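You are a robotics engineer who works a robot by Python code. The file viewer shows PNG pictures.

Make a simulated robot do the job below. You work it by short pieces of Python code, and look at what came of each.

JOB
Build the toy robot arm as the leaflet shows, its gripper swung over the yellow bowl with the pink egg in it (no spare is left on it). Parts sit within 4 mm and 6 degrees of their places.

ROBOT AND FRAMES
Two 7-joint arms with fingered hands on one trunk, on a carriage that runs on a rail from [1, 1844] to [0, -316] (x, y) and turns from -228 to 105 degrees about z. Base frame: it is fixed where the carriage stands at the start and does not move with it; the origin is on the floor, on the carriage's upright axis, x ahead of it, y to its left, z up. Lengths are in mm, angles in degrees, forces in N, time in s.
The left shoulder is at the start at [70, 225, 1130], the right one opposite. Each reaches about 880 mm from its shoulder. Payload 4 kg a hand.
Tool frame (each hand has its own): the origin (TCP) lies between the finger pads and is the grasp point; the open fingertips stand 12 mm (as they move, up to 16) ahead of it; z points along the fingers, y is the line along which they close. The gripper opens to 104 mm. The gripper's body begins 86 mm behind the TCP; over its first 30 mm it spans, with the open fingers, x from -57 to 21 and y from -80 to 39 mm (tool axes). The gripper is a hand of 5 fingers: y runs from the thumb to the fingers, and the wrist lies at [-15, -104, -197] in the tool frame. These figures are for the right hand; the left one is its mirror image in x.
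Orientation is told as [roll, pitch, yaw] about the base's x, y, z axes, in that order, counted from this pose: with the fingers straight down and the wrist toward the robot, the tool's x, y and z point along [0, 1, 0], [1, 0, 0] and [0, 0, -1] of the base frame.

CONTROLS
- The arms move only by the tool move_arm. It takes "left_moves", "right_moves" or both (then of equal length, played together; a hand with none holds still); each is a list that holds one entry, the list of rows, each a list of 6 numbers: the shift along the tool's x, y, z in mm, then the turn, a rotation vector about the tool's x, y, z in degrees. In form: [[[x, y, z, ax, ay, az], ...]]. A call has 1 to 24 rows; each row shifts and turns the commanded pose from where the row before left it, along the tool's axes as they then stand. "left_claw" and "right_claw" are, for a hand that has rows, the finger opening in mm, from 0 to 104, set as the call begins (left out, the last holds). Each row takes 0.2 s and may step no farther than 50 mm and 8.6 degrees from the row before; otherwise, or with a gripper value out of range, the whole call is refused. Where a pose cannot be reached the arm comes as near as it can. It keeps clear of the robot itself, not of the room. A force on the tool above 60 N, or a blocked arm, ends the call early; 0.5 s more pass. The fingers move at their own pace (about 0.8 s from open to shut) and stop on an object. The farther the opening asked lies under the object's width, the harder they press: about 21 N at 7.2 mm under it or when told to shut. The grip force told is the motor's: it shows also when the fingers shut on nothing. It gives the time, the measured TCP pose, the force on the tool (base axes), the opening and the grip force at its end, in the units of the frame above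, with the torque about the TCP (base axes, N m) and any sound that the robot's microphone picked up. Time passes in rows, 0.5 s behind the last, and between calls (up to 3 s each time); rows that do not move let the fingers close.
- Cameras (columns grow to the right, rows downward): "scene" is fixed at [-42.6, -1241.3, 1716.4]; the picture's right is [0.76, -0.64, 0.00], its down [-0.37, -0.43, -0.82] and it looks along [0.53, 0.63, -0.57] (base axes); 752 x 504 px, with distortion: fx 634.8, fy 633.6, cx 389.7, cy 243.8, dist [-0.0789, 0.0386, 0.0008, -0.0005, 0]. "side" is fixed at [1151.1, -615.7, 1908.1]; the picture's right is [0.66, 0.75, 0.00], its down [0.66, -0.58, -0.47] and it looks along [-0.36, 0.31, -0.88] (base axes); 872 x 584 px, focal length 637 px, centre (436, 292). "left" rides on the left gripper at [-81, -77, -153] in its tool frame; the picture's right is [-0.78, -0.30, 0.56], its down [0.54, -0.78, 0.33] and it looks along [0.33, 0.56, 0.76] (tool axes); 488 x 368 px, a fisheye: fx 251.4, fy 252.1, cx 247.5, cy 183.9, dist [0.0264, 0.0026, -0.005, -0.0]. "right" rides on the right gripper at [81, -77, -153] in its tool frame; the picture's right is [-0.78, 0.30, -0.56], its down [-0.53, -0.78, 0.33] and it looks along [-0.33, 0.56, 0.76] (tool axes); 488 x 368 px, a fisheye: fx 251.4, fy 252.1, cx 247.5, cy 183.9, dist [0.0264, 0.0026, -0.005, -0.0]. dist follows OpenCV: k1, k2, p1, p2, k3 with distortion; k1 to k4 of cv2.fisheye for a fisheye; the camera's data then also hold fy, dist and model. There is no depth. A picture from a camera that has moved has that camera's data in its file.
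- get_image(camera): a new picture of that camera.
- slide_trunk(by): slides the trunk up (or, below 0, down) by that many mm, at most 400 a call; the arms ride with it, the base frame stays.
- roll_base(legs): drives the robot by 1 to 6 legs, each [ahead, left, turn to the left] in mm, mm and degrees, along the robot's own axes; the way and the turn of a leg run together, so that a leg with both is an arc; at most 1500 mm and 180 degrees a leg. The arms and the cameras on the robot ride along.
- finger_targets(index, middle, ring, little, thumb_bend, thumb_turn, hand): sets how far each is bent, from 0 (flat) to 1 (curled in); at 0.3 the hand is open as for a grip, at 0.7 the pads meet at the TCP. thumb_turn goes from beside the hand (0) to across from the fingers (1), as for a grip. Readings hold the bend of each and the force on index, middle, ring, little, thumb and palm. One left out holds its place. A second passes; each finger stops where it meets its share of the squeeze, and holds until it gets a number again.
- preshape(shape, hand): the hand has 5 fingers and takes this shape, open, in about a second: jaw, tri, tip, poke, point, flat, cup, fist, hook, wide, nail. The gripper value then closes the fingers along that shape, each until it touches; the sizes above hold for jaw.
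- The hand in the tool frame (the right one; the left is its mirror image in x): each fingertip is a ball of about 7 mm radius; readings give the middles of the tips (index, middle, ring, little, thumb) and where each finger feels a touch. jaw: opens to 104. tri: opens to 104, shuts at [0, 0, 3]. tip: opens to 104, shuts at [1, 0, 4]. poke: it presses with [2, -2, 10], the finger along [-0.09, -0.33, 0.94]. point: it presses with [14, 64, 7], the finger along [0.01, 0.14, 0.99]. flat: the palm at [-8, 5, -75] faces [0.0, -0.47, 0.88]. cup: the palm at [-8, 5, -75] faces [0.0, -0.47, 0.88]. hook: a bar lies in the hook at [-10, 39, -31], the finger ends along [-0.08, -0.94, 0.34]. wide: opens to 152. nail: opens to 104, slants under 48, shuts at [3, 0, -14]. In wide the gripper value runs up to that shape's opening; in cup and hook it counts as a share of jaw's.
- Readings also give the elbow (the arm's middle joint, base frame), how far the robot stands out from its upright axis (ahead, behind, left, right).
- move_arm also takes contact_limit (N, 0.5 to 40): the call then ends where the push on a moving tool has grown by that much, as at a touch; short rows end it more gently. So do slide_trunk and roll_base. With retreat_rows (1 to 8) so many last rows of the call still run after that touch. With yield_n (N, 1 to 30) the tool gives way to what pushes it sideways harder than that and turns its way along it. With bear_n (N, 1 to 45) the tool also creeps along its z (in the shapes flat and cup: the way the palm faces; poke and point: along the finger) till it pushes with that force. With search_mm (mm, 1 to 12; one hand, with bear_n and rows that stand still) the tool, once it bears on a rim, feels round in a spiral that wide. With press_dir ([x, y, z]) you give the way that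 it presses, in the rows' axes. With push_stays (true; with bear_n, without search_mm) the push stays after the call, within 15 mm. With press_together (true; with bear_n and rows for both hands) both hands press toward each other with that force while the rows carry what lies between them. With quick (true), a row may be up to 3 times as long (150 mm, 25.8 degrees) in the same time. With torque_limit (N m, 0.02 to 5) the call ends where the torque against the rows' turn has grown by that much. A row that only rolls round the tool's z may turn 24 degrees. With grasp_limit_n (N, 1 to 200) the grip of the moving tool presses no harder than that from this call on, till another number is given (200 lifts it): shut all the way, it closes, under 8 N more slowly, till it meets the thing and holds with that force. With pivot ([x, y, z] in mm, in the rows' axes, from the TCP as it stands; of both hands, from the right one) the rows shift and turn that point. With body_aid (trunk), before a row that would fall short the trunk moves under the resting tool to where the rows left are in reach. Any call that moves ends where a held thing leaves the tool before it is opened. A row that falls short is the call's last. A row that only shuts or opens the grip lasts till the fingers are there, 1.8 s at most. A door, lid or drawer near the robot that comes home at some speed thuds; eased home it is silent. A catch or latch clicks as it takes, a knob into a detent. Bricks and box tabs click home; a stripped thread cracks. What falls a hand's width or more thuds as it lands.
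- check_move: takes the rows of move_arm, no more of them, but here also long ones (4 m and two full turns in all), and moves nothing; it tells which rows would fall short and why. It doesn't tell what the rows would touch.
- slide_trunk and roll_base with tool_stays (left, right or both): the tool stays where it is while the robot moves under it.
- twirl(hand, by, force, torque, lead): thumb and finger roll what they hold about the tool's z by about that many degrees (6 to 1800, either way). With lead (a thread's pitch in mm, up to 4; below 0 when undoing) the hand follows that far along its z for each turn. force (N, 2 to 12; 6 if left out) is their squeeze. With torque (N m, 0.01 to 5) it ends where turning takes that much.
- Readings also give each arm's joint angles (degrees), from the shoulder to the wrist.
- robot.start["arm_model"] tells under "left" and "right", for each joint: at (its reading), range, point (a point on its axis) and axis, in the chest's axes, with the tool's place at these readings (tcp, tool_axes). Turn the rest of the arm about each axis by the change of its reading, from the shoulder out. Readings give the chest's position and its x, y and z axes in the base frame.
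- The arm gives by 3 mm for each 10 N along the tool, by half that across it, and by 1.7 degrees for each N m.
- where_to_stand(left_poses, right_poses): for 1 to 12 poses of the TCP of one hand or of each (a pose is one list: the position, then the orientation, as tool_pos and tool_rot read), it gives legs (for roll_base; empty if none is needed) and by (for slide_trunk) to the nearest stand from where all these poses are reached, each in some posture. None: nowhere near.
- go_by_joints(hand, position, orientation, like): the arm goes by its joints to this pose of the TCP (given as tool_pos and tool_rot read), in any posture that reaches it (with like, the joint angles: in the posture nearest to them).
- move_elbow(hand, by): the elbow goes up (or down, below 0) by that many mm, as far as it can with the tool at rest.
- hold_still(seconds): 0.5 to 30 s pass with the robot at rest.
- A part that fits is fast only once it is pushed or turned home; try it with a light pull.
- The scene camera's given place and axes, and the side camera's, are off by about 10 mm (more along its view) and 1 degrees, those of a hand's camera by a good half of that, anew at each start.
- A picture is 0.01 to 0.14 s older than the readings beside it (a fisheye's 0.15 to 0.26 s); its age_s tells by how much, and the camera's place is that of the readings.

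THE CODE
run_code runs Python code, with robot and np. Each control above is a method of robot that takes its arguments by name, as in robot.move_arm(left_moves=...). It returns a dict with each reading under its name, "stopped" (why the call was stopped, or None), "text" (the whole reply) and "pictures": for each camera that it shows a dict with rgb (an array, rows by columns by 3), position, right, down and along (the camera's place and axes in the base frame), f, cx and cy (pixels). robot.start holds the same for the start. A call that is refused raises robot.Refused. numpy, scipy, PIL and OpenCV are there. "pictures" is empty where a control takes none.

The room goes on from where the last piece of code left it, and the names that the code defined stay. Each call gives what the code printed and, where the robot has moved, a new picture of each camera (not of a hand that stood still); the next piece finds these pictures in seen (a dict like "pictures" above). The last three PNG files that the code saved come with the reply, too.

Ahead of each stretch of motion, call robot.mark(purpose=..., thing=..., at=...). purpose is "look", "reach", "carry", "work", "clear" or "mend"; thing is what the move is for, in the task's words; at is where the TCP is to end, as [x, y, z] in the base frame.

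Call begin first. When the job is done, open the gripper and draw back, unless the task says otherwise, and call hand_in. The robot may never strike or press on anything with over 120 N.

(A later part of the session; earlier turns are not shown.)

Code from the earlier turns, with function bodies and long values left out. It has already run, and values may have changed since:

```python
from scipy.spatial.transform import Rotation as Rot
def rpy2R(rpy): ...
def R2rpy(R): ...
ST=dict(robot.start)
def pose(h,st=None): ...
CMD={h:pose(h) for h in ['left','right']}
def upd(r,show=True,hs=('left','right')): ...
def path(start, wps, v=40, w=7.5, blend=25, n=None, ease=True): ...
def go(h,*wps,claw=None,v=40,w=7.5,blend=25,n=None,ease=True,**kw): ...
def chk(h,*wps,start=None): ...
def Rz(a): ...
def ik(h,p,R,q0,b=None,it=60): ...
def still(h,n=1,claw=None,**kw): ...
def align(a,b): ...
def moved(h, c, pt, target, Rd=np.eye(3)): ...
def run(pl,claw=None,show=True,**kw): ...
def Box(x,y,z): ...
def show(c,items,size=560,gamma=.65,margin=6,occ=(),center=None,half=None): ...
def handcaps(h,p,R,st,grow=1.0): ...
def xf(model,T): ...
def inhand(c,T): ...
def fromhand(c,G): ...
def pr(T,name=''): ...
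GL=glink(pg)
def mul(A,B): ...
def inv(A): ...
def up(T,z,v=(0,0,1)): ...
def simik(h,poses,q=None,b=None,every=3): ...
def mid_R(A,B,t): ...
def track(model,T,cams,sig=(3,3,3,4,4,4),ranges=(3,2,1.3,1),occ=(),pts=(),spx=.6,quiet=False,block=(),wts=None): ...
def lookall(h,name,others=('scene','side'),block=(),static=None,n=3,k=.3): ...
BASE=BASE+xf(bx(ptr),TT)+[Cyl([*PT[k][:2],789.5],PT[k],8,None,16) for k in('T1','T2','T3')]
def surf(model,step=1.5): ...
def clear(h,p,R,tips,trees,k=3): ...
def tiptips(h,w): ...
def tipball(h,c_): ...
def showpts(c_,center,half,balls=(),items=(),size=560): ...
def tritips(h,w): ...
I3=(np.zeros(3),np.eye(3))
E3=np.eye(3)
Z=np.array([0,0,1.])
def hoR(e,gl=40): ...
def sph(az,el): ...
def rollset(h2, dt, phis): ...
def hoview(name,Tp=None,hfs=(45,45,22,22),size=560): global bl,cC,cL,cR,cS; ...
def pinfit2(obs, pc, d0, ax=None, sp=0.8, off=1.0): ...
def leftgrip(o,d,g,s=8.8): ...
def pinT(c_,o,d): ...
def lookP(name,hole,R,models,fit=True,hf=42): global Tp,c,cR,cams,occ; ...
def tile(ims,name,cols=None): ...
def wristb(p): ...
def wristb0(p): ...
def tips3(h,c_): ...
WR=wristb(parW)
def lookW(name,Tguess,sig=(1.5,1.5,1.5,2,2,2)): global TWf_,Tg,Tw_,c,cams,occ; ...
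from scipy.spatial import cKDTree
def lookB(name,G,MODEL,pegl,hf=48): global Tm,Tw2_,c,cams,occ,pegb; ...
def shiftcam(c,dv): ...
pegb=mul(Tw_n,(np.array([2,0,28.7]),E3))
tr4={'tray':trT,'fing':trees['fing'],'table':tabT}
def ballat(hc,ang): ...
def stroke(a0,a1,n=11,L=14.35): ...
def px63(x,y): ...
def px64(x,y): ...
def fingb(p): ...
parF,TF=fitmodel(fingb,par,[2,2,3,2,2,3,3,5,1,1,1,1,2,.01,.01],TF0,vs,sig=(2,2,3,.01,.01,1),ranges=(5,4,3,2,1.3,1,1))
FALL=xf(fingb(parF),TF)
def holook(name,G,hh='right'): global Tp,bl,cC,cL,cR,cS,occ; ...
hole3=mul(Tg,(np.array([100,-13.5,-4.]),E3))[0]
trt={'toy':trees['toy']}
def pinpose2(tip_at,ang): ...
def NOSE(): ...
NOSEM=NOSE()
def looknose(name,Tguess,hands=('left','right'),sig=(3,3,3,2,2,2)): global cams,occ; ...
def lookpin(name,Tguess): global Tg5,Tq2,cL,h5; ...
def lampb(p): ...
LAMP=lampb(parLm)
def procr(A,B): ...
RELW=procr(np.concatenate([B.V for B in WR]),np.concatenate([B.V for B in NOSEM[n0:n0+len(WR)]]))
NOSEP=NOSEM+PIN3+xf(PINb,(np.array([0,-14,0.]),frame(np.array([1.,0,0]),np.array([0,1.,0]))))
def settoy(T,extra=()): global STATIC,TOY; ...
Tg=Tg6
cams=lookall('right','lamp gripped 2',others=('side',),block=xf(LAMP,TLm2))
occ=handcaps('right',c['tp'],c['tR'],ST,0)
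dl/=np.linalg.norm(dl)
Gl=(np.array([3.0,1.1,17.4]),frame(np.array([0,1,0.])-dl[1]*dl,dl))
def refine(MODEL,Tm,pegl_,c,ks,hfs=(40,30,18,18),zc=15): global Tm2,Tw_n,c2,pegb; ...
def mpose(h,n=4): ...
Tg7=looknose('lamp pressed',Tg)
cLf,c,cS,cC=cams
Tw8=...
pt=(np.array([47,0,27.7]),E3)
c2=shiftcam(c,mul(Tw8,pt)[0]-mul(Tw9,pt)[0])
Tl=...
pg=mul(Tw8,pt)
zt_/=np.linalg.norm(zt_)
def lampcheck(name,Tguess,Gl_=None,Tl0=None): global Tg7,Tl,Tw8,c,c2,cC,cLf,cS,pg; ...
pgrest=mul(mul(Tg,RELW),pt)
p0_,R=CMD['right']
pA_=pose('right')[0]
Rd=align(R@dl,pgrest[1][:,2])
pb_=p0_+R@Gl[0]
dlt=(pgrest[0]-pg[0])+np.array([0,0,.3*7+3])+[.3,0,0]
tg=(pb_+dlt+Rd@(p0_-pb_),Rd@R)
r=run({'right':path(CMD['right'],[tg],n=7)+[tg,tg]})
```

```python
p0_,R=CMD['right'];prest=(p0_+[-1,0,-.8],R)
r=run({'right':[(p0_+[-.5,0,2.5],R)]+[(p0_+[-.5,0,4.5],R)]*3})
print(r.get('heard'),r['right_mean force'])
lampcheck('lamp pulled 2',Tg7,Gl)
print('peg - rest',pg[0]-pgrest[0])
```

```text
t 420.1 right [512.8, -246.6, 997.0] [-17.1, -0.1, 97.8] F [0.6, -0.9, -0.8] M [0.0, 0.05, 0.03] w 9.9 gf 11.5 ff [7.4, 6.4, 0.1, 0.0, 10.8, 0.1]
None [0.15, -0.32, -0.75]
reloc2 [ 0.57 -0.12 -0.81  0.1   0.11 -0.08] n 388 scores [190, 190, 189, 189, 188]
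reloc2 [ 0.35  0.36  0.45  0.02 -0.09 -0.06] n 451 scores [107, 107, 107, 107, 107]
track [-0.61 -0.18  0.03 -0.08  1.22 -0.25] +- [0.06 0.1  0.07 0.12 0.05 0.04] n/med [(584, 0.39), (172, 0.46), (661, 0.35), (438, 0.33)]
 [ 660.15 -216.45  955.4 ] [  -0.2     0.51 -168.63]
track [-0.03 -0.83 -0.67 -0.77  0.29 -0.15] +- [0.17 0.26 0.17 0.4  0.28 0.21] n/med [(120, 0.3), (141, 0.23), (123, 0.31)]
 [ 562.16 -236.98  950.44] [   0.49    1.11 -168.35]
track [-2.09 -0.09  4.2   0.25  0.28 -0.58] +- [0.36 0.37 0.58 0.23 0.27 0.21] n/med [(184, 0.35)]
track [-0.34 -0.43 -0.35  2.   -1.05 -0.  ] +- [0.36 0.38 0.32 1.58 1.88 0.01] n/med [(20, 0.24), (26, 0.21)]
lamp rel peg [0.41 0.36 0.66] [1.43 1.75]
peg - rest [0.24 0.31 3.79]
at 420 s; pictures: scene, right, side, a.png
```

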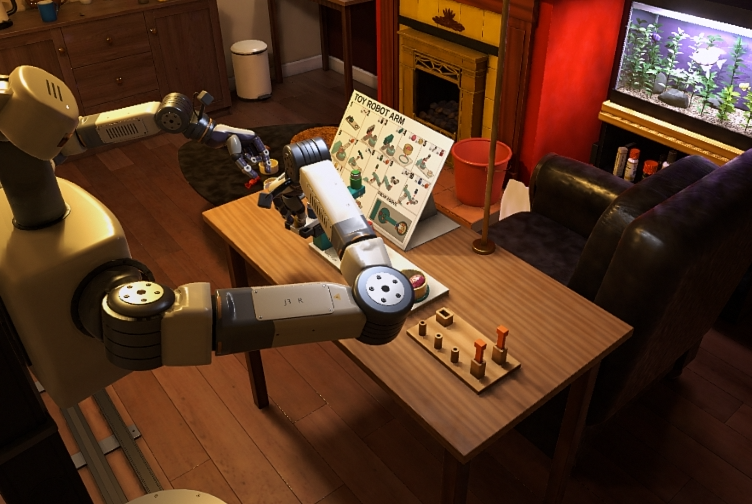

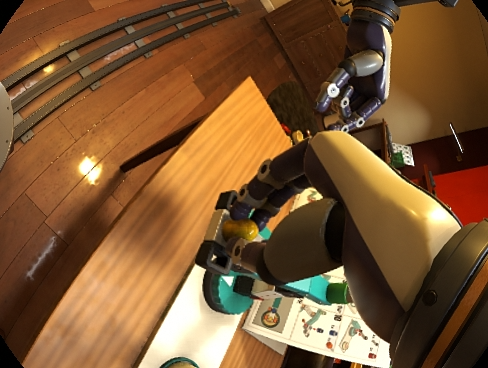

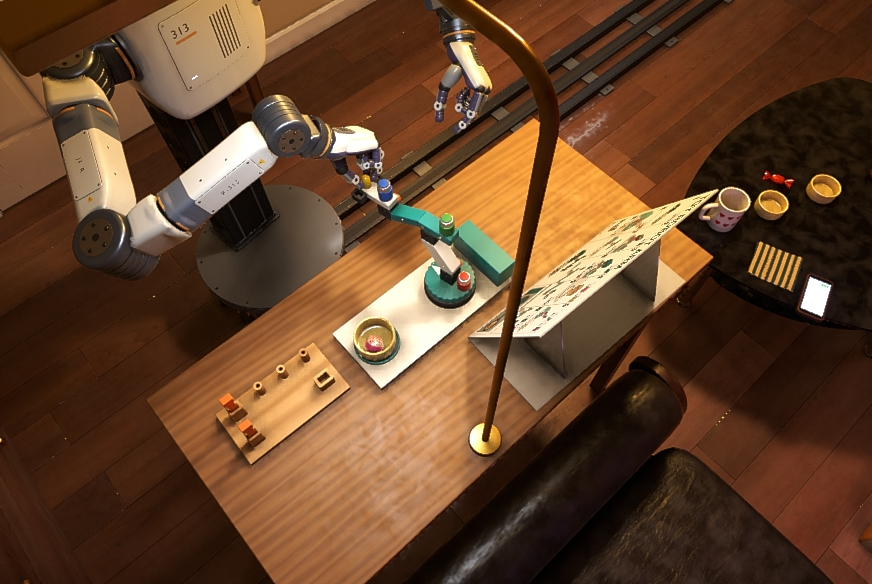

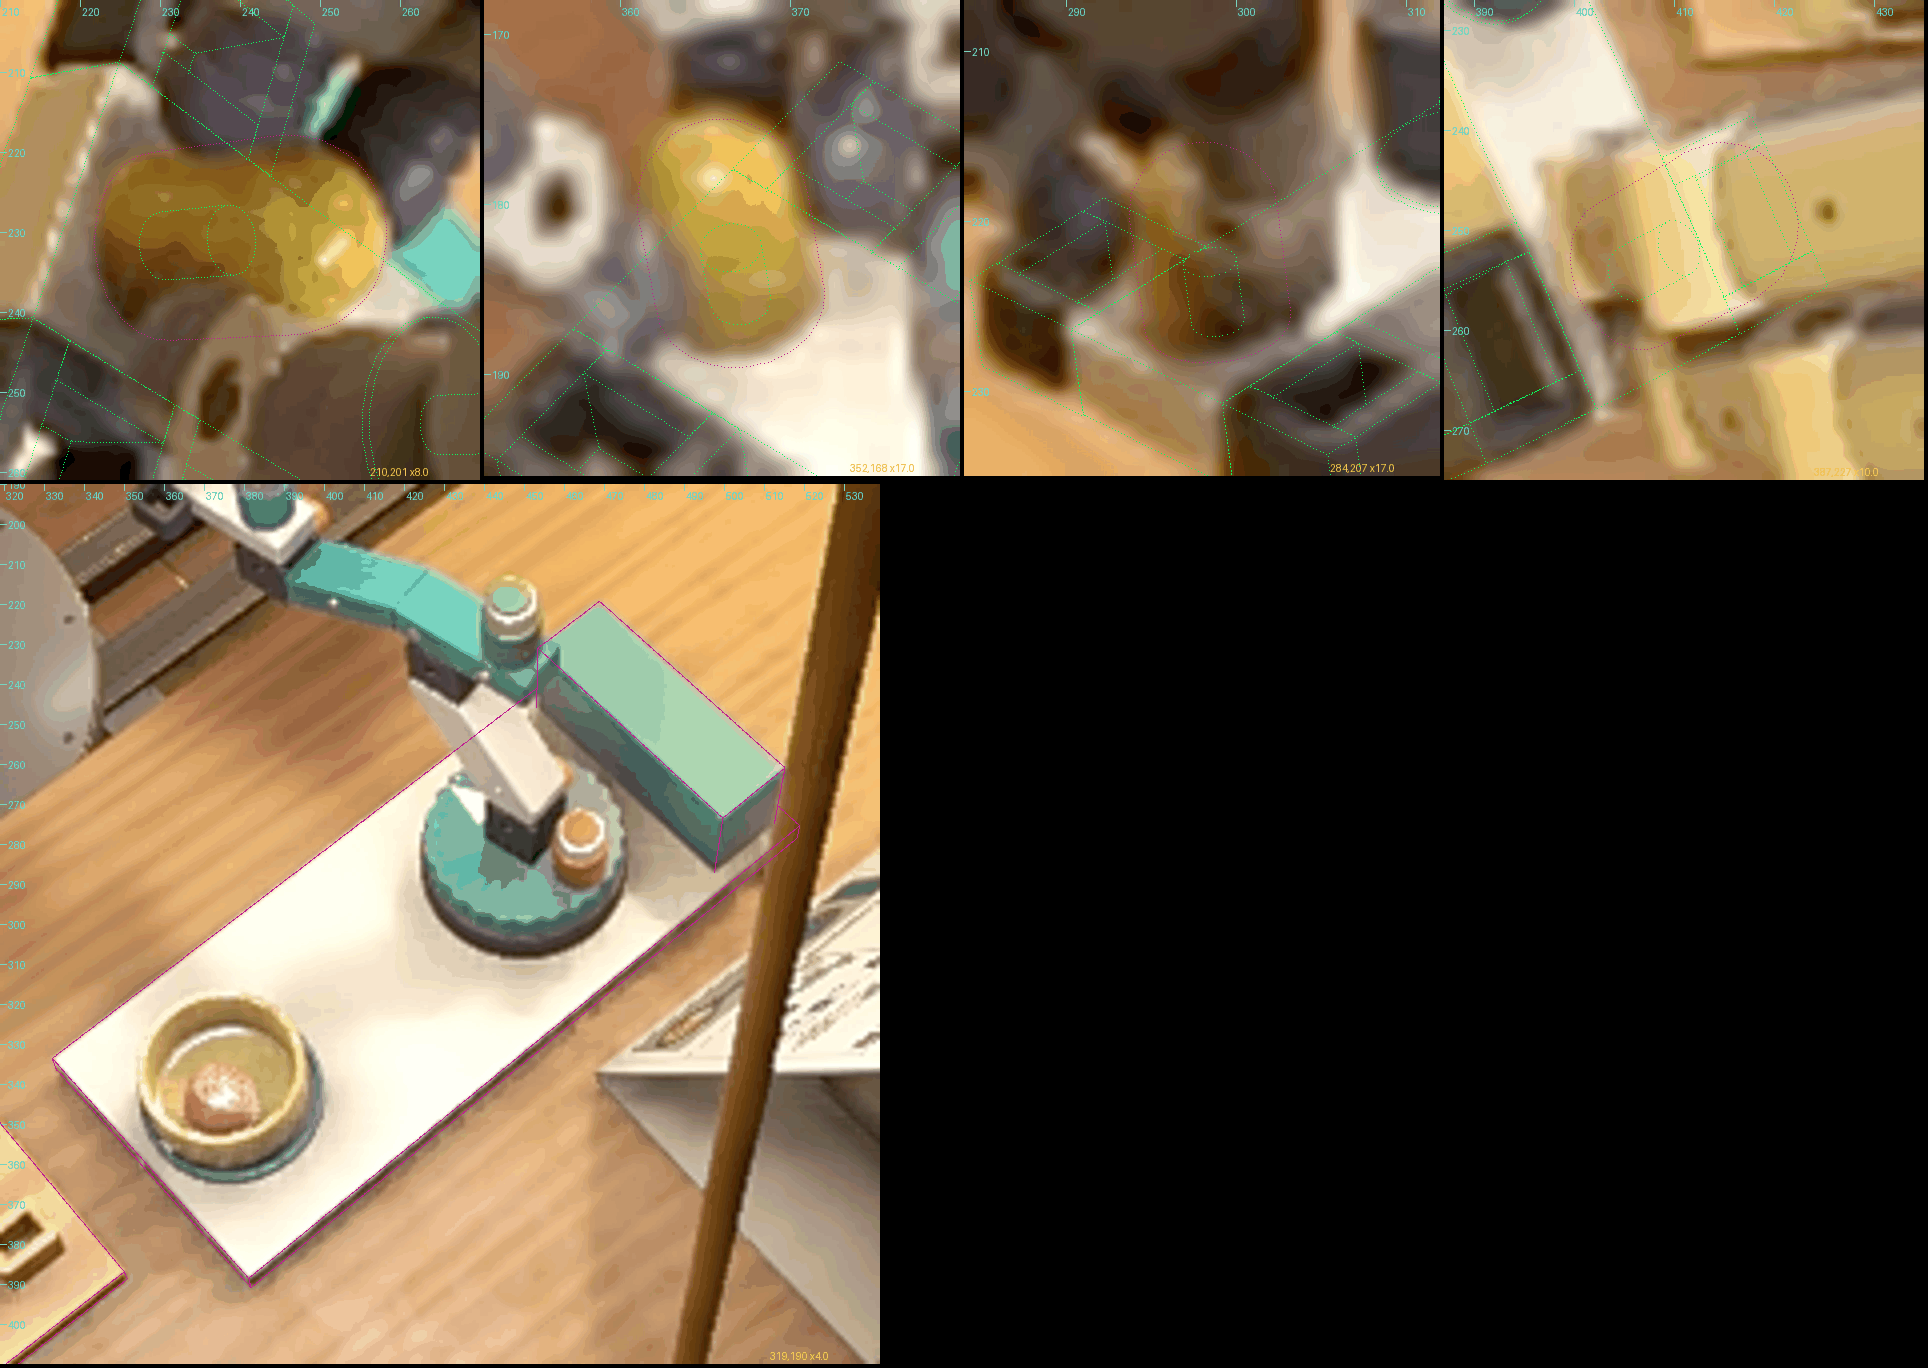

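```python
NOSEM=NOSEM+xf(LAMP,mul(RELW,(np.array([47.3,0,28.2]),E3)));NOSEP=NOSEP+NOSEM[-1:]
settoy(Tg);Tw_=mul(Tg,RELW)
FING=[Box((-7.15,7.15),(-9.55,9.55),(-12.2,0)),Box((-3.9,3.9),(-6.9,6.9),(-86,-12.2))]
TF1=mul(TF,(np.array([parF[8],parF[9],0]),E3));TF2=mul(TF,(np.array([parF[12]+parF[10],parF[11],0]),E3));pr(TF1);pr(TF2)
def seatF(side,Tw=None): return mul(Tw or Tw_,(np.array([47.1,23*side,27.7+12.2]),Rz(90)))
HOLD2=[FALL[2],FALL[5]]
trF1=cKDTree(surf(FALL[:3]));trF2=cKDTree(surf(FALL[3:]))
qR0=np.array(ST['right_joint angles'])
for side in (1,-1):
  Ts=seatF(side);pr(Ts)
  for rl in (-30,-15,0,15,30):
    for pt_ in (0,-8):
        Rg=rpy2R([rl,pt_,90]);Gh=(np.array([0,0,-5.5])-Rg@np.array([.5,-.5,3.4]),Rg)
        P=mul(Ts,Gh);q,e,_=ik('right',*P,qR0,None,80);q1,e1,_=ik('right',*up(P,85),q,None,80)
        P1=mul(TF1,Gh);P2=mul(TF2,Gh);q3,e3,_=ik('right',*P2,qR0,None,80)
        print(side,rl,pt_,R2rpy(P[1]).round(),q1.round(),round(e1),clear('right',*P,tiptips('right',25),trt,2)['toy'],'| F1 pick',clear('right',*P1,tiptips('right',30),{'o':trF2},1)['o'],'F2 pick',clear('right',*P2,tiptips('right',30),{'o':trF1},1)['o'],q3.round(),round(e3))
```

```text
[ 639.25 -669.4   876.68] [-0.    0.   -1.13]
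 [ 699.04 -670.8   876.68] [-0.    0.   -1.13]
 [ 519.44 -269.55  985.13] [  3.     1.2  -77.96]
1 -30 0 [-29.  -3.  12.] [ 122.    9. -104.  102.   76.  -96.   75.] 0 [(-9.2, 'idxP'), (-8.2, 'idxM')] | F1 pick [(46.0, 'thD')] F2 pick [(35.1, 'th0')] [  57.   61.  -51.   67.  109.  -62. -100.] 0
1 -30 -8 [-29. -11.  12.] [ 123.    8. -106.  107.   70.  -97.   83.] 0 [(-9.3, 'idxP'), (-8.3, 'idxM')] | F1 pick [(46.0, 'thD')] F2 pick [(34.5, 'th0')] [  53.   59.  -45.   62.  116.  -65. -105.] 0
1 -15 0 [-14.  -3.  12.] [111.  19. -91. 107.  69. -97.  77.] 0 [(-9.1, 'idxP'), (-8.2, 'idxM')] | F1 pick [(41.0, 'litP')] F2 pick [(44.5, 'th2')] [ 68.  52. -56.  49. 107. -79. -96.] 0
1 -15 -8 [-14. -11.  12.] [113.  19. -94. 113.  63. -96.  84.] 0 [(-4.7, 'idxM'), (-4.2, 'idxP')] | F1 pick [(42.1, 'litP')] F2 pick [(44.6, 'th2')] [  66.   50.  -52.   43.  112.  -82. -101.] 0
1 0 0 [ 1. -3. 12.] [ 99.  27. -78. 112.  64. -94.  78.] 0 [(-1.9, 'idxP'), (-1.6, 'idxM')] | F1 pick [(28.0, 'litP')] F2 pick [(46.2, 'idxD')] [  81.   34.  -68.   12.  107.  -95. -104.] 3
1 0 -8 [  1. -11.  12.] [ 95.  27. -76. 118.  54. -96.  81.] 0 [(0.4, 'thD'), (1.4, 'idxM')] | F1 pick [(29.2, 'litP')] F2 pick [(46.2, 'idxD')] [  80.   35.  -61.    9.  108.  -97. -107.] 10
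1 15 0 [16. -3. 12.] [ 86.  32. -64. 116.  61. -89.  78.] 0 [(2.1, 'thD'), (3.3, 'idxD')] | F1 pick [(14.7, 'litP')] F2 pick [(46.1, 'idxD')] [  84.   27.  -82.    3.  116. -102. -102.] 43
1 15 -8 [ 16. -11.  12.] [ 81.  33. -61. 122.  51. -90.  78.] 0 [(0.3, 'thD'), (5.1, 'idxD')] | F1 pick [(15.8, 'litP')] F2 pick [(46.0, 'idxD')] [  83.   30.  -78.    3.  120. -104. -103.] 46
1 30 0 [31. -3. 12.] [ 74.  37. -54. 119.  61. -79.  79.] 0 [(1.9, 'thD'), (3.4, 'idxD')] | F1 pick [(2.1, 'litP')] F2 pick [(46.0, 'idxD')] [  84.   28.  -93.    3.  127. -106.  -93.] 71
1 30 -8 [ 31. -11.  12.] [ 68.  37. -51. 124.  51. -78.  78.] 0 [(0.1, 'thD'), (5.2, 'idxD')] | F1 pick [(2.8, 'litP')] F2 pick [(45.9, 'idxD')] [  83.   30.  -89.    3.  129. -108.  -95.] 78
 [ 509.85 -224.57  986.1 ] [  3.     1.2  -77.96]
-1 -30 0 [-29.  -3.  12.] [ 122.    1. -104.   96.   78.  -97.   76.] 0 [(2.3, 'thD'), (3.2, 'idxD')] | F1 pick [(46.0, 'thD')] F2 pick [(35.1, 'th0')] [  57.   61.  -51.   67.  109.  -62. -100.] 0
-1 -30 -8 [-29. -11.  12.] [ 123.    1. -106.  101.   73.  -97.   84.] 0 [(0.5, 'thD'), (4.9, 'idxD')] | F1 pick [(46.0, 'thD')] F2 pick [(34.5, 'th0')] [  53.   59.  -45.   62.  116.  -65. -105.] 0
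-1 -15 0 [-14.  -3.  12.] [112.  11. -92. 102.  71. -96.  79.] 0 [(2.3, 'thD'), (3.2, 'idxD')] | F1 pick [(41.0, 'litP')] F2 pick [(44.5, 'th2')] [ 68.  52. -56.  49. 107. -79. -96.] 0
-1 -15 -8 [-14. -11.  12.] [114.  11. -95. 108.  65. -96.  87.] 0 [(0.4, 'thD'), (4.9, 'idxD')] | F1 pick [(42.1, 'litP')] F2 pick [(44.6, 'th2')] [  66.   50.  -52.   43.  112.  -82. -101.] 0
-1 0 0 [ 1. -3. 12.] [101.  19. -79. 108.  64. -94.  81.] 0 [(2.2, 'thD'), (2.8, 'midP')] | F1 pick [(28.0, 'litP')] F2 pick [(46.2, 'idxD')] [  81.   34.  -68.   12.  107.  -95. -104.] 3
-1 0 -8 [  1. -11.  12.] [ 99.  20. -79. 114.  55. -96.  85.] 0 [(0.4, 'thD'), (5.0, 'idxD')] | F1 pick [(29.2, 'litP')] F2 pick [(46.2, 'idxD')] [  80.   35.  -61.    9.  108.  -97. -107.] 10
-1 15 0 [16. -3. 12.] [ 88.  25. -67. 113.  59. -90.  82.] 0 [(-2.7, 'midP'), (-1.7, 'midM')] | F1 pick [(14.7, 'litP')] F2 pick [(46.1, 'idxD')] [  84.   27.  -82.    3.  116. -102. -102.] 43
-1 15 -8 [ 16. -11.  12.] [ 83.  25. -65. 119.  48. -92.  83.] 0 [(0.3, 'thD'), (2.9, 'midP')] | F1 pick [(15.8, 'litP')] F2 pick [(46.0, 'idxD')] [  83.   30.  -78.    3.  120. -104. -103.] 46
-1 30 0 [31. -3. 12.] [ 75.  29. -56. 117.  56. -82.  83.] 0 [(-6.5, 'idxM'), (-6.5, 'idxP')] | F1 pick [(2.1, 'litP')] F2 pick [(46.0, 'idxD')] [  84.   28.  -93.    3.  127. -106.  -93.] 71
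-1 30 -8 [ 31. -11.  12.] [ 70.  29. -53. 122.  46. -82.  81.] 0 [(-2.3, 'idxM'), (-1.8, 'idxP')] | F1 pick [(2.8, 'litP')] F2 pick [(45.9, 'idxD')] [  83.   30.  -89.    3.  129. -108.  -95.] 78
at 420 s; pictures: none, as the robot has not moved
```

```python
def gripF(rl,pt_=0,dz=-5.5):
    Rg=rpy2R([rl,pt_,90]);return (np.array([0,0,dz])-Rg@np.array([.5,-.5,3.4]),Rg)
Gh2=gripF(-20,-2);P2=mul(TF2,Gh2)
for rl,pt_ in ((8,-5),(12,-4),(16,-2)):
    P1=mul(TF1,gripF(rl,pt_));q,e,_=ik('right',*P1,[68,52,-56,49,107,-79,-96],None,80);q1,e1,_=ik('right',*up(P1,60),q,None,80)
    print(rl,pt_,q.round(),round(e),q1.round(),round(e1),clear('right',*mul(seatF(1),gripF(rl,pt_)),tiptips('right',25),trt,3))
p0_,R=CMD['right'];pr0=(p0_+[0,0,-4],R)
wps=[(pr0[0]+[-3,-4,48],R),(np.array([600,-480,1010.]),mid_R(R,P2[1],.6)),(P2[0]+[0,8,62],P2[1]),up(P2,30)]
pl=path(pr0,wps,v=42,blend=22)
print(chk('right',*pl)[:40],[clear('right',*b,tritips('right',34),dict(trt,f=tr4['fing']),1) for b in pl[:3]+pl[-1:]])
simik('right',pl,every=4)
```

```text
8 -5 [ 74.  47. -65.  34. 115. -99. -91.] 0 [ 85.  49. -81.  37. 126. -99. -88.] 0 {'toy': [(1.0, 'thD'), (3.6, 'idxM'), (4.4, 'idxD')]}
12 -4 [  80.   42.  -81.   25.  124. -101.  -94.] 0 [  87.   45.  -87.   29.  128. -103.  -89.] 0 {'toy': [(1.2, 'thD'), (4.2, 'idxD'), (4.5, 'idxM')]}
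16 -2 [  81.   36.  -84.   13.  123. -106.  -96.] 3 [  88.   39.  -92.   19.  129. -108.  -91.] 1 {'toy': [(1.6, 'thD'), (3.8, 'idxD'), (5.3, 'idxM')]}
every row is in reach
right fingertips a [{'toy': [(17.7, 'thD')], 'f': [(418.2, 'th2')]}, {'toy': [(29.4, 'idxD')], 'f': [(411.3, 'th2')]}, {'toy': [(31.8, 'midD')], 'f': [(374.9, 'th2')]}, {'toy': [(372.0, 'idxP')], 'f': [(19.3, 'idxD')]}]
[ 509. -246. 1018.] [ 80.  31. -65. 107.  84. -71. -23.] e 0 elbow [ 415. -648. 1092.] wrist [ 480. -357. 1211.]
[ 557. -371. 1025.] [ 78.  47. -60. 106.  94. -72. -38.] e 0 elbow [ 366. -736. 1094.] wrist [ 519. -482. 1216.]
[ 617. -512.  997.] [ 71.  59. -55.  93. 103. -72. -61.] e 0 elbow [ 314. -788. 1087.] wrist [ 570. -623. 1186.]
[ 688. -643.  944.] [ 69.  57. -53.  64. 107. -77. -88.] e 0 elbow [ 319. -781. 1075.] wrist [ 633. -753. 1131.]
[ 698. -670.  905.] [ 66.  55. -52.  56. 108. -77. -95.] e 0 elbow [ 324. -774. 1062.] wrist [ 643. -780. 1091.]
at 420 s; pictures: scene, side
```

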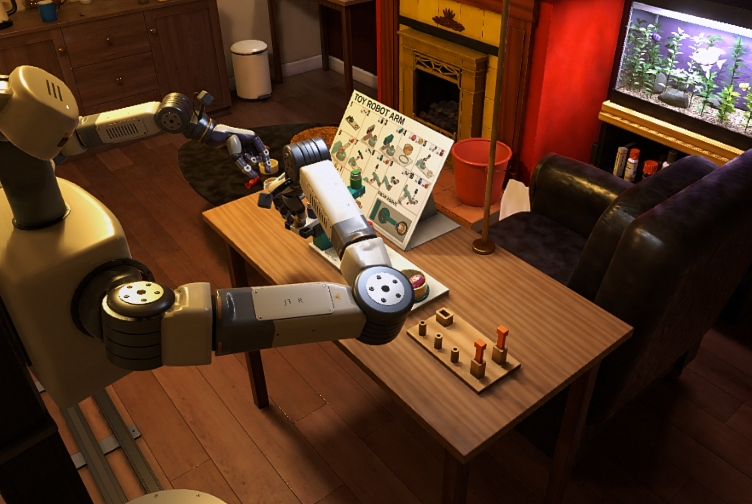

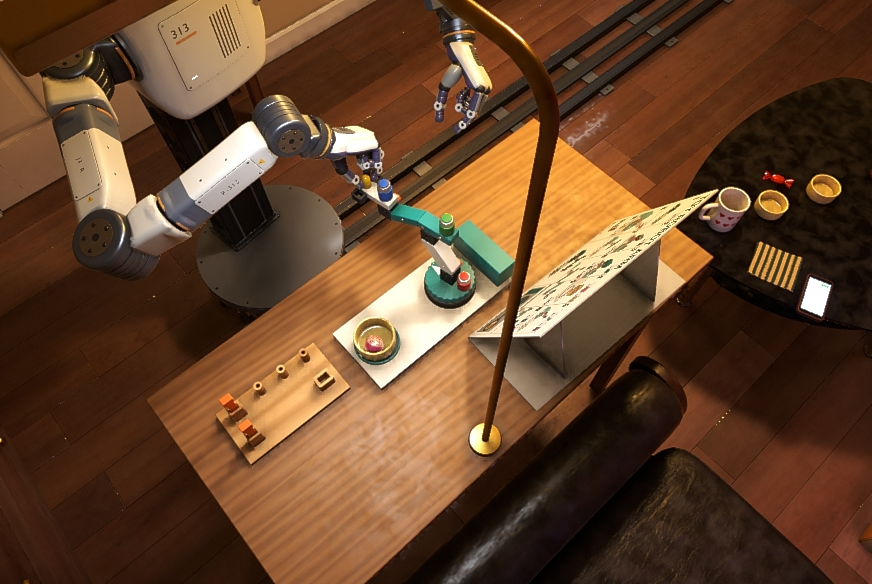

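```python
robot.mark(purpose='clear',thing='yellow lamp',at=list(map(float,wps[0][0])))
run({'right':[((p0_+pr0[0])/2,R),pr0]},show=False)
run({'right':[pr0,pr0,up(pr0,6),up(pr0,20)]},{'right':34},show=False)
robot.mark(purpose='reach',thing='orange finger',at=list(map(float,P2[0])))
go('right',*wps,v=42,blend=22,show=False)
upd(robot.preshape(shape='tip',hand='right'),False)
go('right',up(P2,16),claw=34,n=3)
cams=lookall('right','over F2',others=('left','side','scene'));c=cams[0]
occ=handcaps('right',c['tp'],c['tR'],ST,2)+handcaps('left',*pose('left'),ST,4)
Tg8=track(NOSEM,Tg,cams[1:],sig=(2,2,2,2,2,2),occ=occ,ranges=(4,3,2,1.3,1,1));pr(Tg8)
Tw8=track(WR,mul(Tg8,RELW),cams[1:],sig=(1,1,1,1.5,2,1),occ=occ,block=xf(NOSEM[:len(GL)+3]+NOSEM[-4:],Tg8));pr(Tw8)
FV=[FING[0],Box((-3.9,3.9),(-6.9,6.9),(-50,-12.2))]
TF2b=track(FV,TF2,[c],sig=(2,2,.5,.5,.5,1),occ=occ,block=FALL[:3]+[FALL[5]]);pr(TF2b)
bl=tipball('right',c)
tile([showpts(c,TF2[0]-[10,0,10],55,bl,[(FV,TF2b),(FV,TF1,(0,0,255))],size=640),show(cams[1],[(NOSEP,Tg8)],center=hole3+[-10,0,15],half=50,size=640),show(cams[3],[(NOSEP,Tg8)],center=hole3+[-10,0,15],half=30,size=640)],'a.png')
```

```text
t 428.4 right [698.4, -674.5, 892.3] [-19.6, -1.7, 88.8] F [0.1, 0.1, -0.3] M [0.03, 0.0, -0.02] w 39.6 gf 3.0 ff [0.1, 0.1, 0.0, 0.0, 0.1, 0.0]
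reloc2 [ 0.37 -0.82 -1.77  0.11 -0.29  0.02] n 1408 scores [468, 461, 445, 422, 420]
reloc2 [ 1.99 -1.57 -1.38  0.21  0.35  0.02] n 1118 scores [560, 560, 559, 559, 559]
seen-cmd [ 0.55 -4.88  0.19]
track [-0.04 -0.17  0.33 -0.59 -0.32  0.07] +- [0.05 0.1  0.07 0.12 0.05 0.04] n/med [(684, 0.33), (719, 0.32), (623, 0.24)]
 [ 660.25 -216.24  955.36] [  -0.55    2.15 -168.32]
track [-0.23 -0.65 -0.61 -0.49  0.58 -0.38] +- [0.14 0.21 0.17 0.31 0.23 0.17] n/med [(165, 0.27), (185, 0.26), (156, 0.19)]
 [ 562.32 -237.07  947.61] [  -0.19    2.53 -168.28]
track [-0.28 -0.21 -0.55  0.06 -0.02 -0.46] +- [0.45 0.3  0.44 0.34 0.41 0.68] n/med [(96, 0.33)]
 [ 698.76 -671.01  876.13] [ 0.06 -0.02 -1.59]
at 428 s; pictures: scene, right, side, a.png
```

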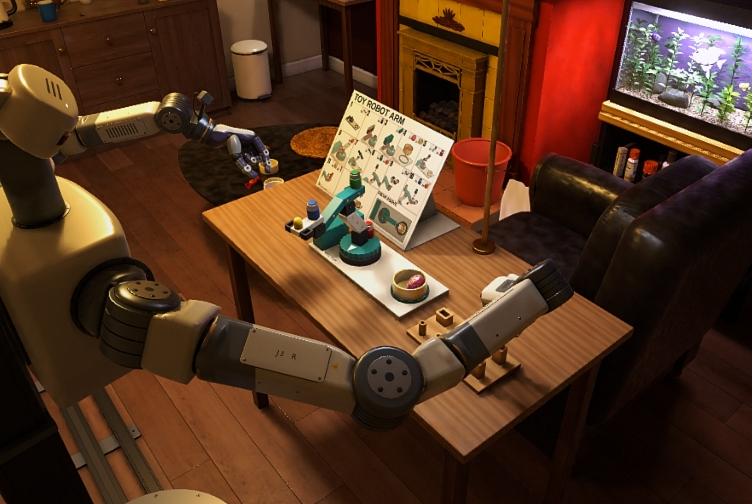

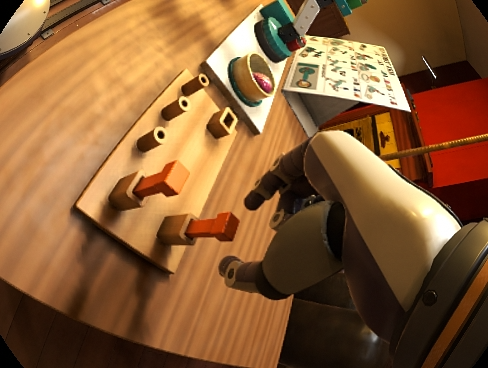

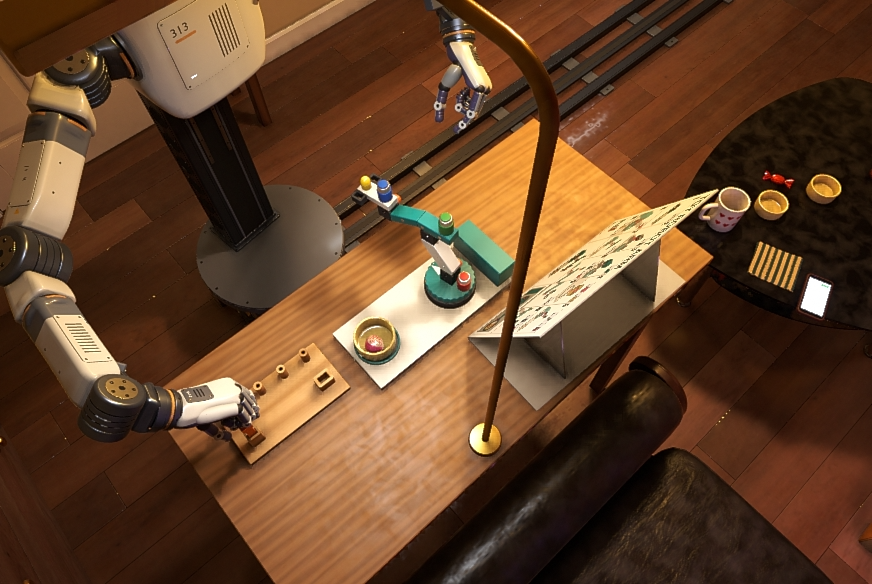

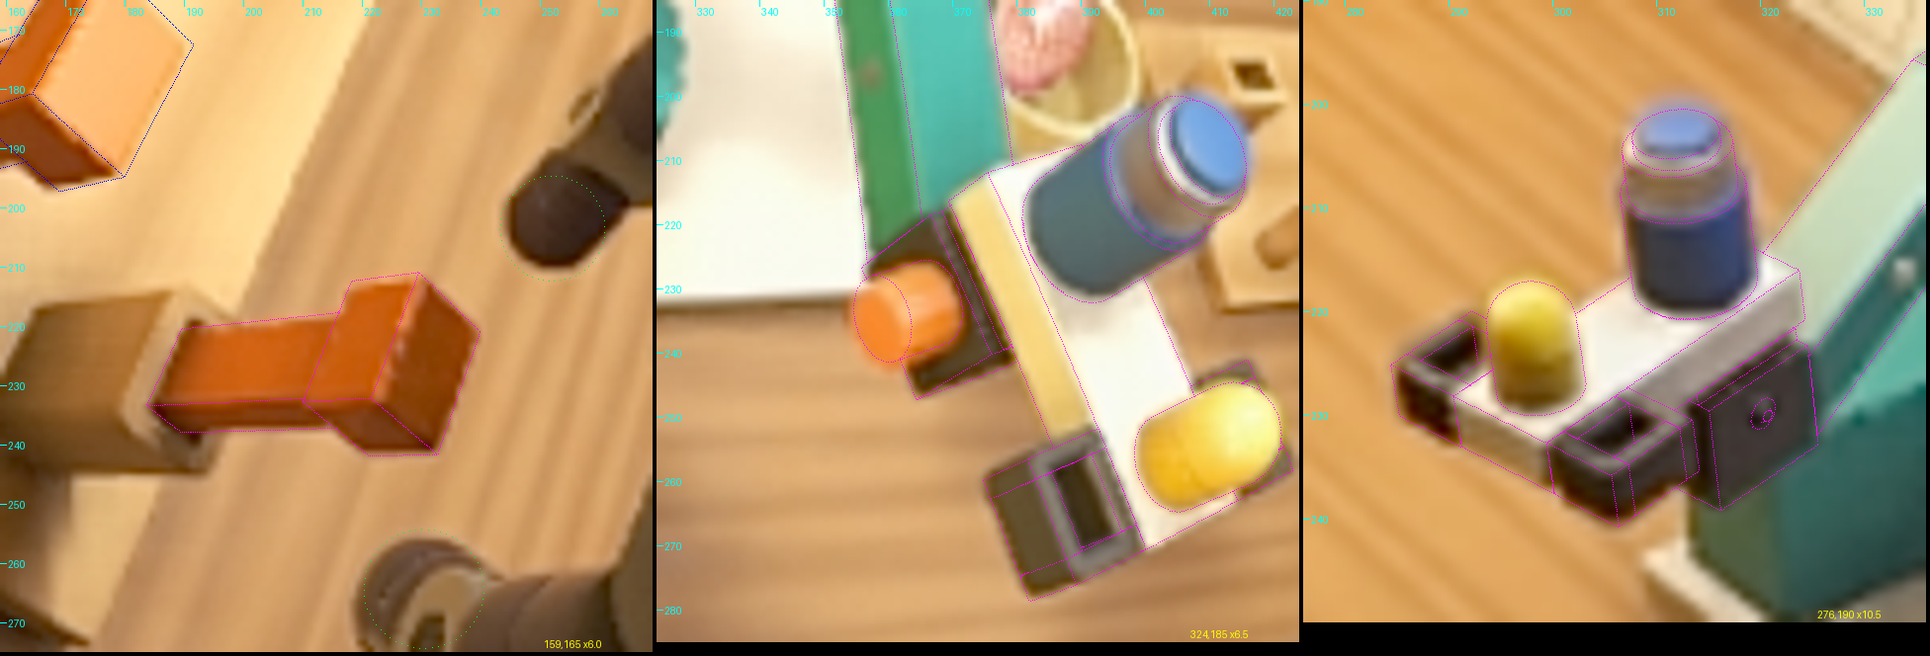

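```python
Tg=Tg8;Tw_=Tw8;RELW=mul(inv(Tg),Tw_);settoy(Tg)
CMD['right']=(c['tp']-np.array([0,0,0.]),CMD['right'][1])
tg=moved('right',c,c['tp']+c['tR']@np.array([.5,-.3,3.4]),TF2b[0]+[0,0,-5.3]);print(tg[0]-CMD['right'][0])
r=go('right',tg,v=7,contact_limit=3,claw=30)
r=still('right',2,claw=0,grasp_limit_n=10);print(r['right_fingertips'],r.get('right_touch'))
cams=lookall('right','F2 gripped',others=('side','scene'),block=xf(FV,TF2));c=cams[0]
occ=handcaps('right',c['tp'],c['tR'],ST,1)
TF2c=track(FV,TF2b,[c],sig=(1.5,1.5,.7,2,2,2),occ=occ,block=FALL[:3]+[FALL[5]]);pr(TF2c)
GF=inhand(c,TF2c);bl=tipball('right',c);print((bl-TF2c[0])@TF2c[1])
tile([showpts(c,TF2[0]-[0,0,15],45,bl,[(FV,TF2c)],size=700),showpts(cams[1],TF2[0]-[0,0,15],25,bl,[(FV,TF2c)],size=700)],'a.png')
```

```text
[ -0.83   4.48 -16.55]
t 429.6 right [698.9, -669.2, 874.1] [-19.6, -1.7, 88.8] F [-0.1, 0.4, -0.3] M [-0.01, -0.04, -0.06] w 30.9 gf 0.0 ff [0.0, 0.0, 0.0, 0.0, 0.0, 0.0]
t 431.0 right [698.7, -669.1, 874.2] [-19.6, -1.7, 88.8] F [-0.1, 0.1, -0.1] M [0.0, 0.01, -0.02] w 16.4 gf 9.9 ff [8.9, 0.0, 0.1, 0.1, 8.8, 0.0]
[[0.1, 15.5, 3.8], [-8.5, -3.7, -51.1], [-25.1, -7.0, -59.2], [-35.5, -8.9, -66.5], [0.5, -14.2, 3.4]] [[0.3, 11.4, 3.9], None, None, None, [-0.3, -9.3, 4.0]]
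reloc2 [ 0.15 -0.85 -1.12  0.05 -0.27 -0.01] n 1406 scores [465, 464, 464, 464, 463]
seen-cmd [ 0.09  0.42 -1.08]
track [ 0.84  2.8  -0.17 -1.83 -0.72 -3.  ] +- [0.62 0.47 0.57 0.71 0.96 0.83] n/med [(70, 0.3)]
 [ 699.61 -668.21  875.96] [-1.72 -0.84 -4.58]
[[ -1.08  13.53  -5.54]
 [  0.16 -16.1   -7.13]]
at 431 s; pictures: scene, right, side, a.png
```

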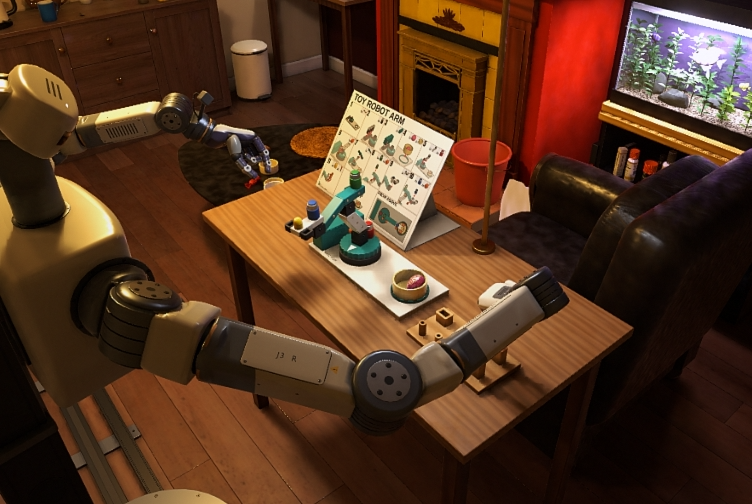

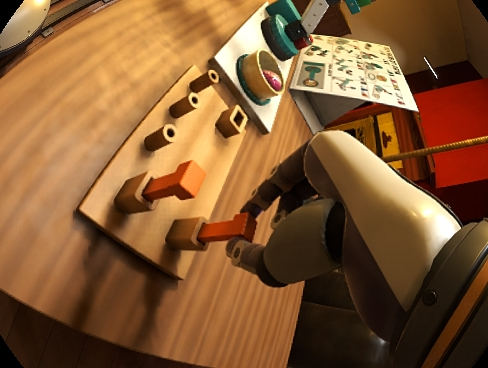

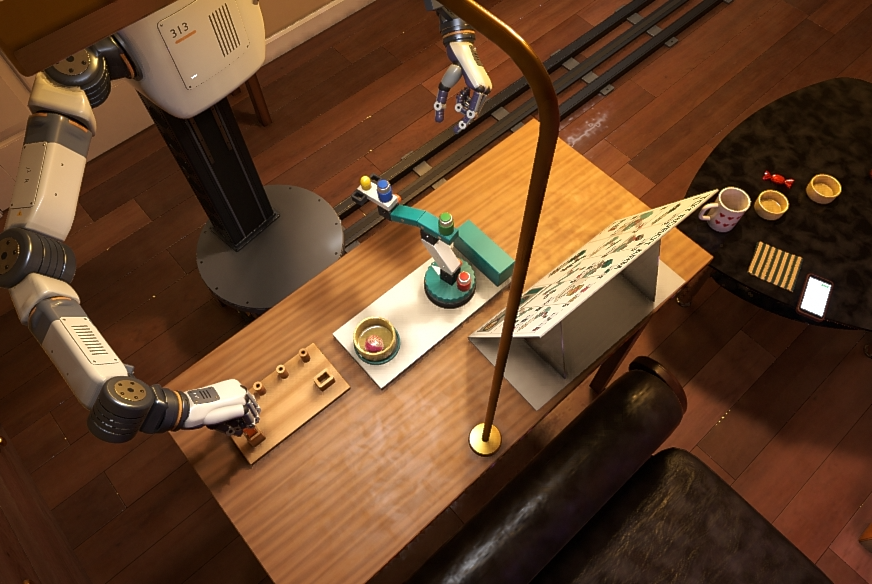

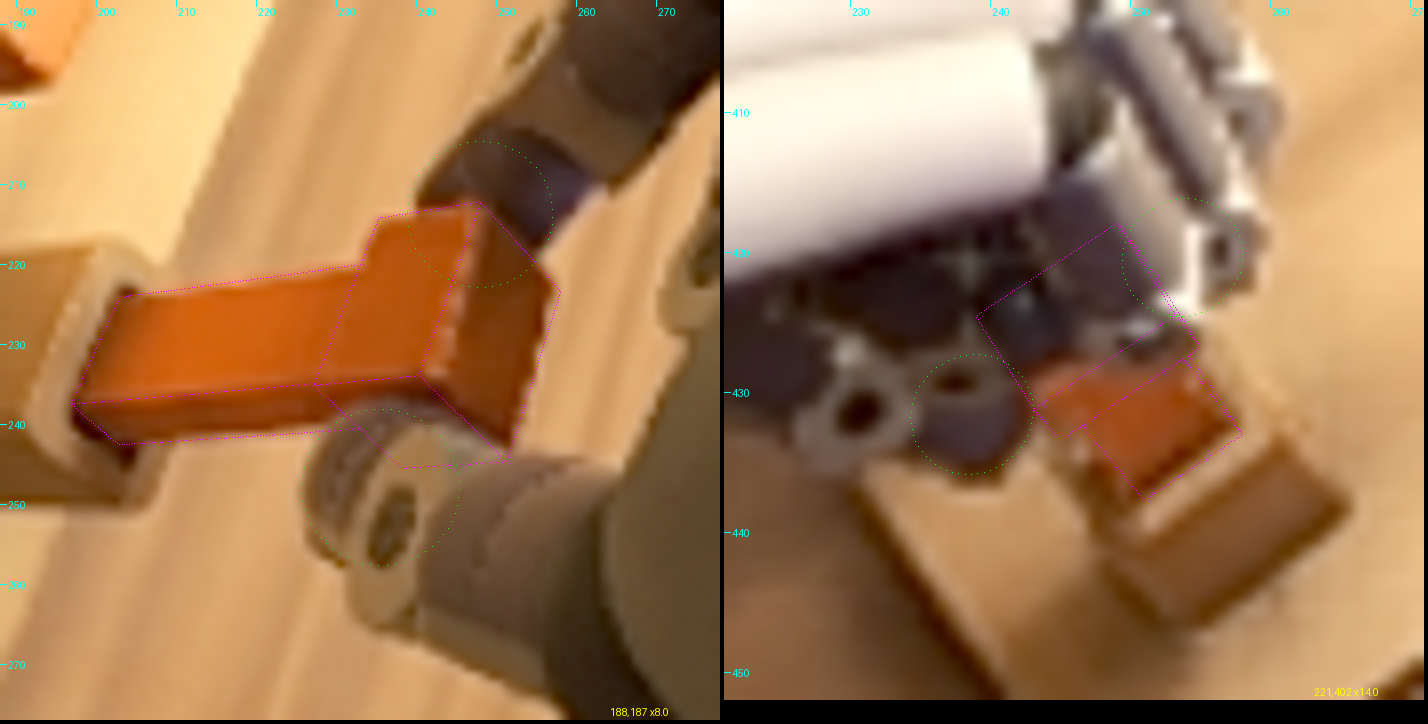

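```python
p0_,R=CMD['right'];zf=TF2c[1][:,2]*.6+Z*.4
robot.mark(purpose='carry',thing='orange finger',at=list(map(float,mul(seatF(-1),Gh2)[0])))
r=run({'right':[(p0_+zf*z,R) for z in (4,9,14,19,24,29,34,39,44,49,54)]},contact_limit=3)
cams=lookall('right','F2 lifted',others=('side','scene'),block=xf(FING,mul(CMD['right'],GF)));c=cams[0]
occ=handcaps('right',c['tp'],c['tR'],ST,1)
TF2d=track(FV,fromhand(c,GF),[c,cams[2]],sig=(1,1,1,3,3,3),occ=occ,block=FALL[:3]);pr(TF2d)
tile([show(k,[(FING,TF2d)],center=TF2d[0]-[0,0,45],half=hf,size=640) for k,hf in zip(cams,(50,26,26))]+[show(k,[],center=TF2d[0]-[0,0,68],half=hf,size=640,gamma=.5) for k,hf in zip(cams,(24,13,13))],'a.png',3)
```

```text
t 433.6 right [697.8, -669.1, 928.2] [-19.6, -1.7, 88.8] F [0.3, -1.0, 0.0] M [-0.04, 0.01, -0.01] w 15.2 gf 10.1 ff [8.9, 0.0, 0.0, 0.0, 8.9, 0.0]
reloc2 [ 0.01 -1.07 -1.56 -0.05 -0.22 -0.02] n 1361 scores [484, 478, 476, 473, 467]
seen-cmd [ 0.28 -0.37 -1.3 ]
track [ 1.4   0.3   0.2  -0.79  2.   -0.68] +- [0.62 0.44 0.6  0.41 0.43 0.89] n/med [(75, 0.3), (4, 0.32)]
 [ 700.81 -667.69  929.92] [-2.79  1.11 -5.28]
at 434 s; pictures: scene, right, side, a.png
```

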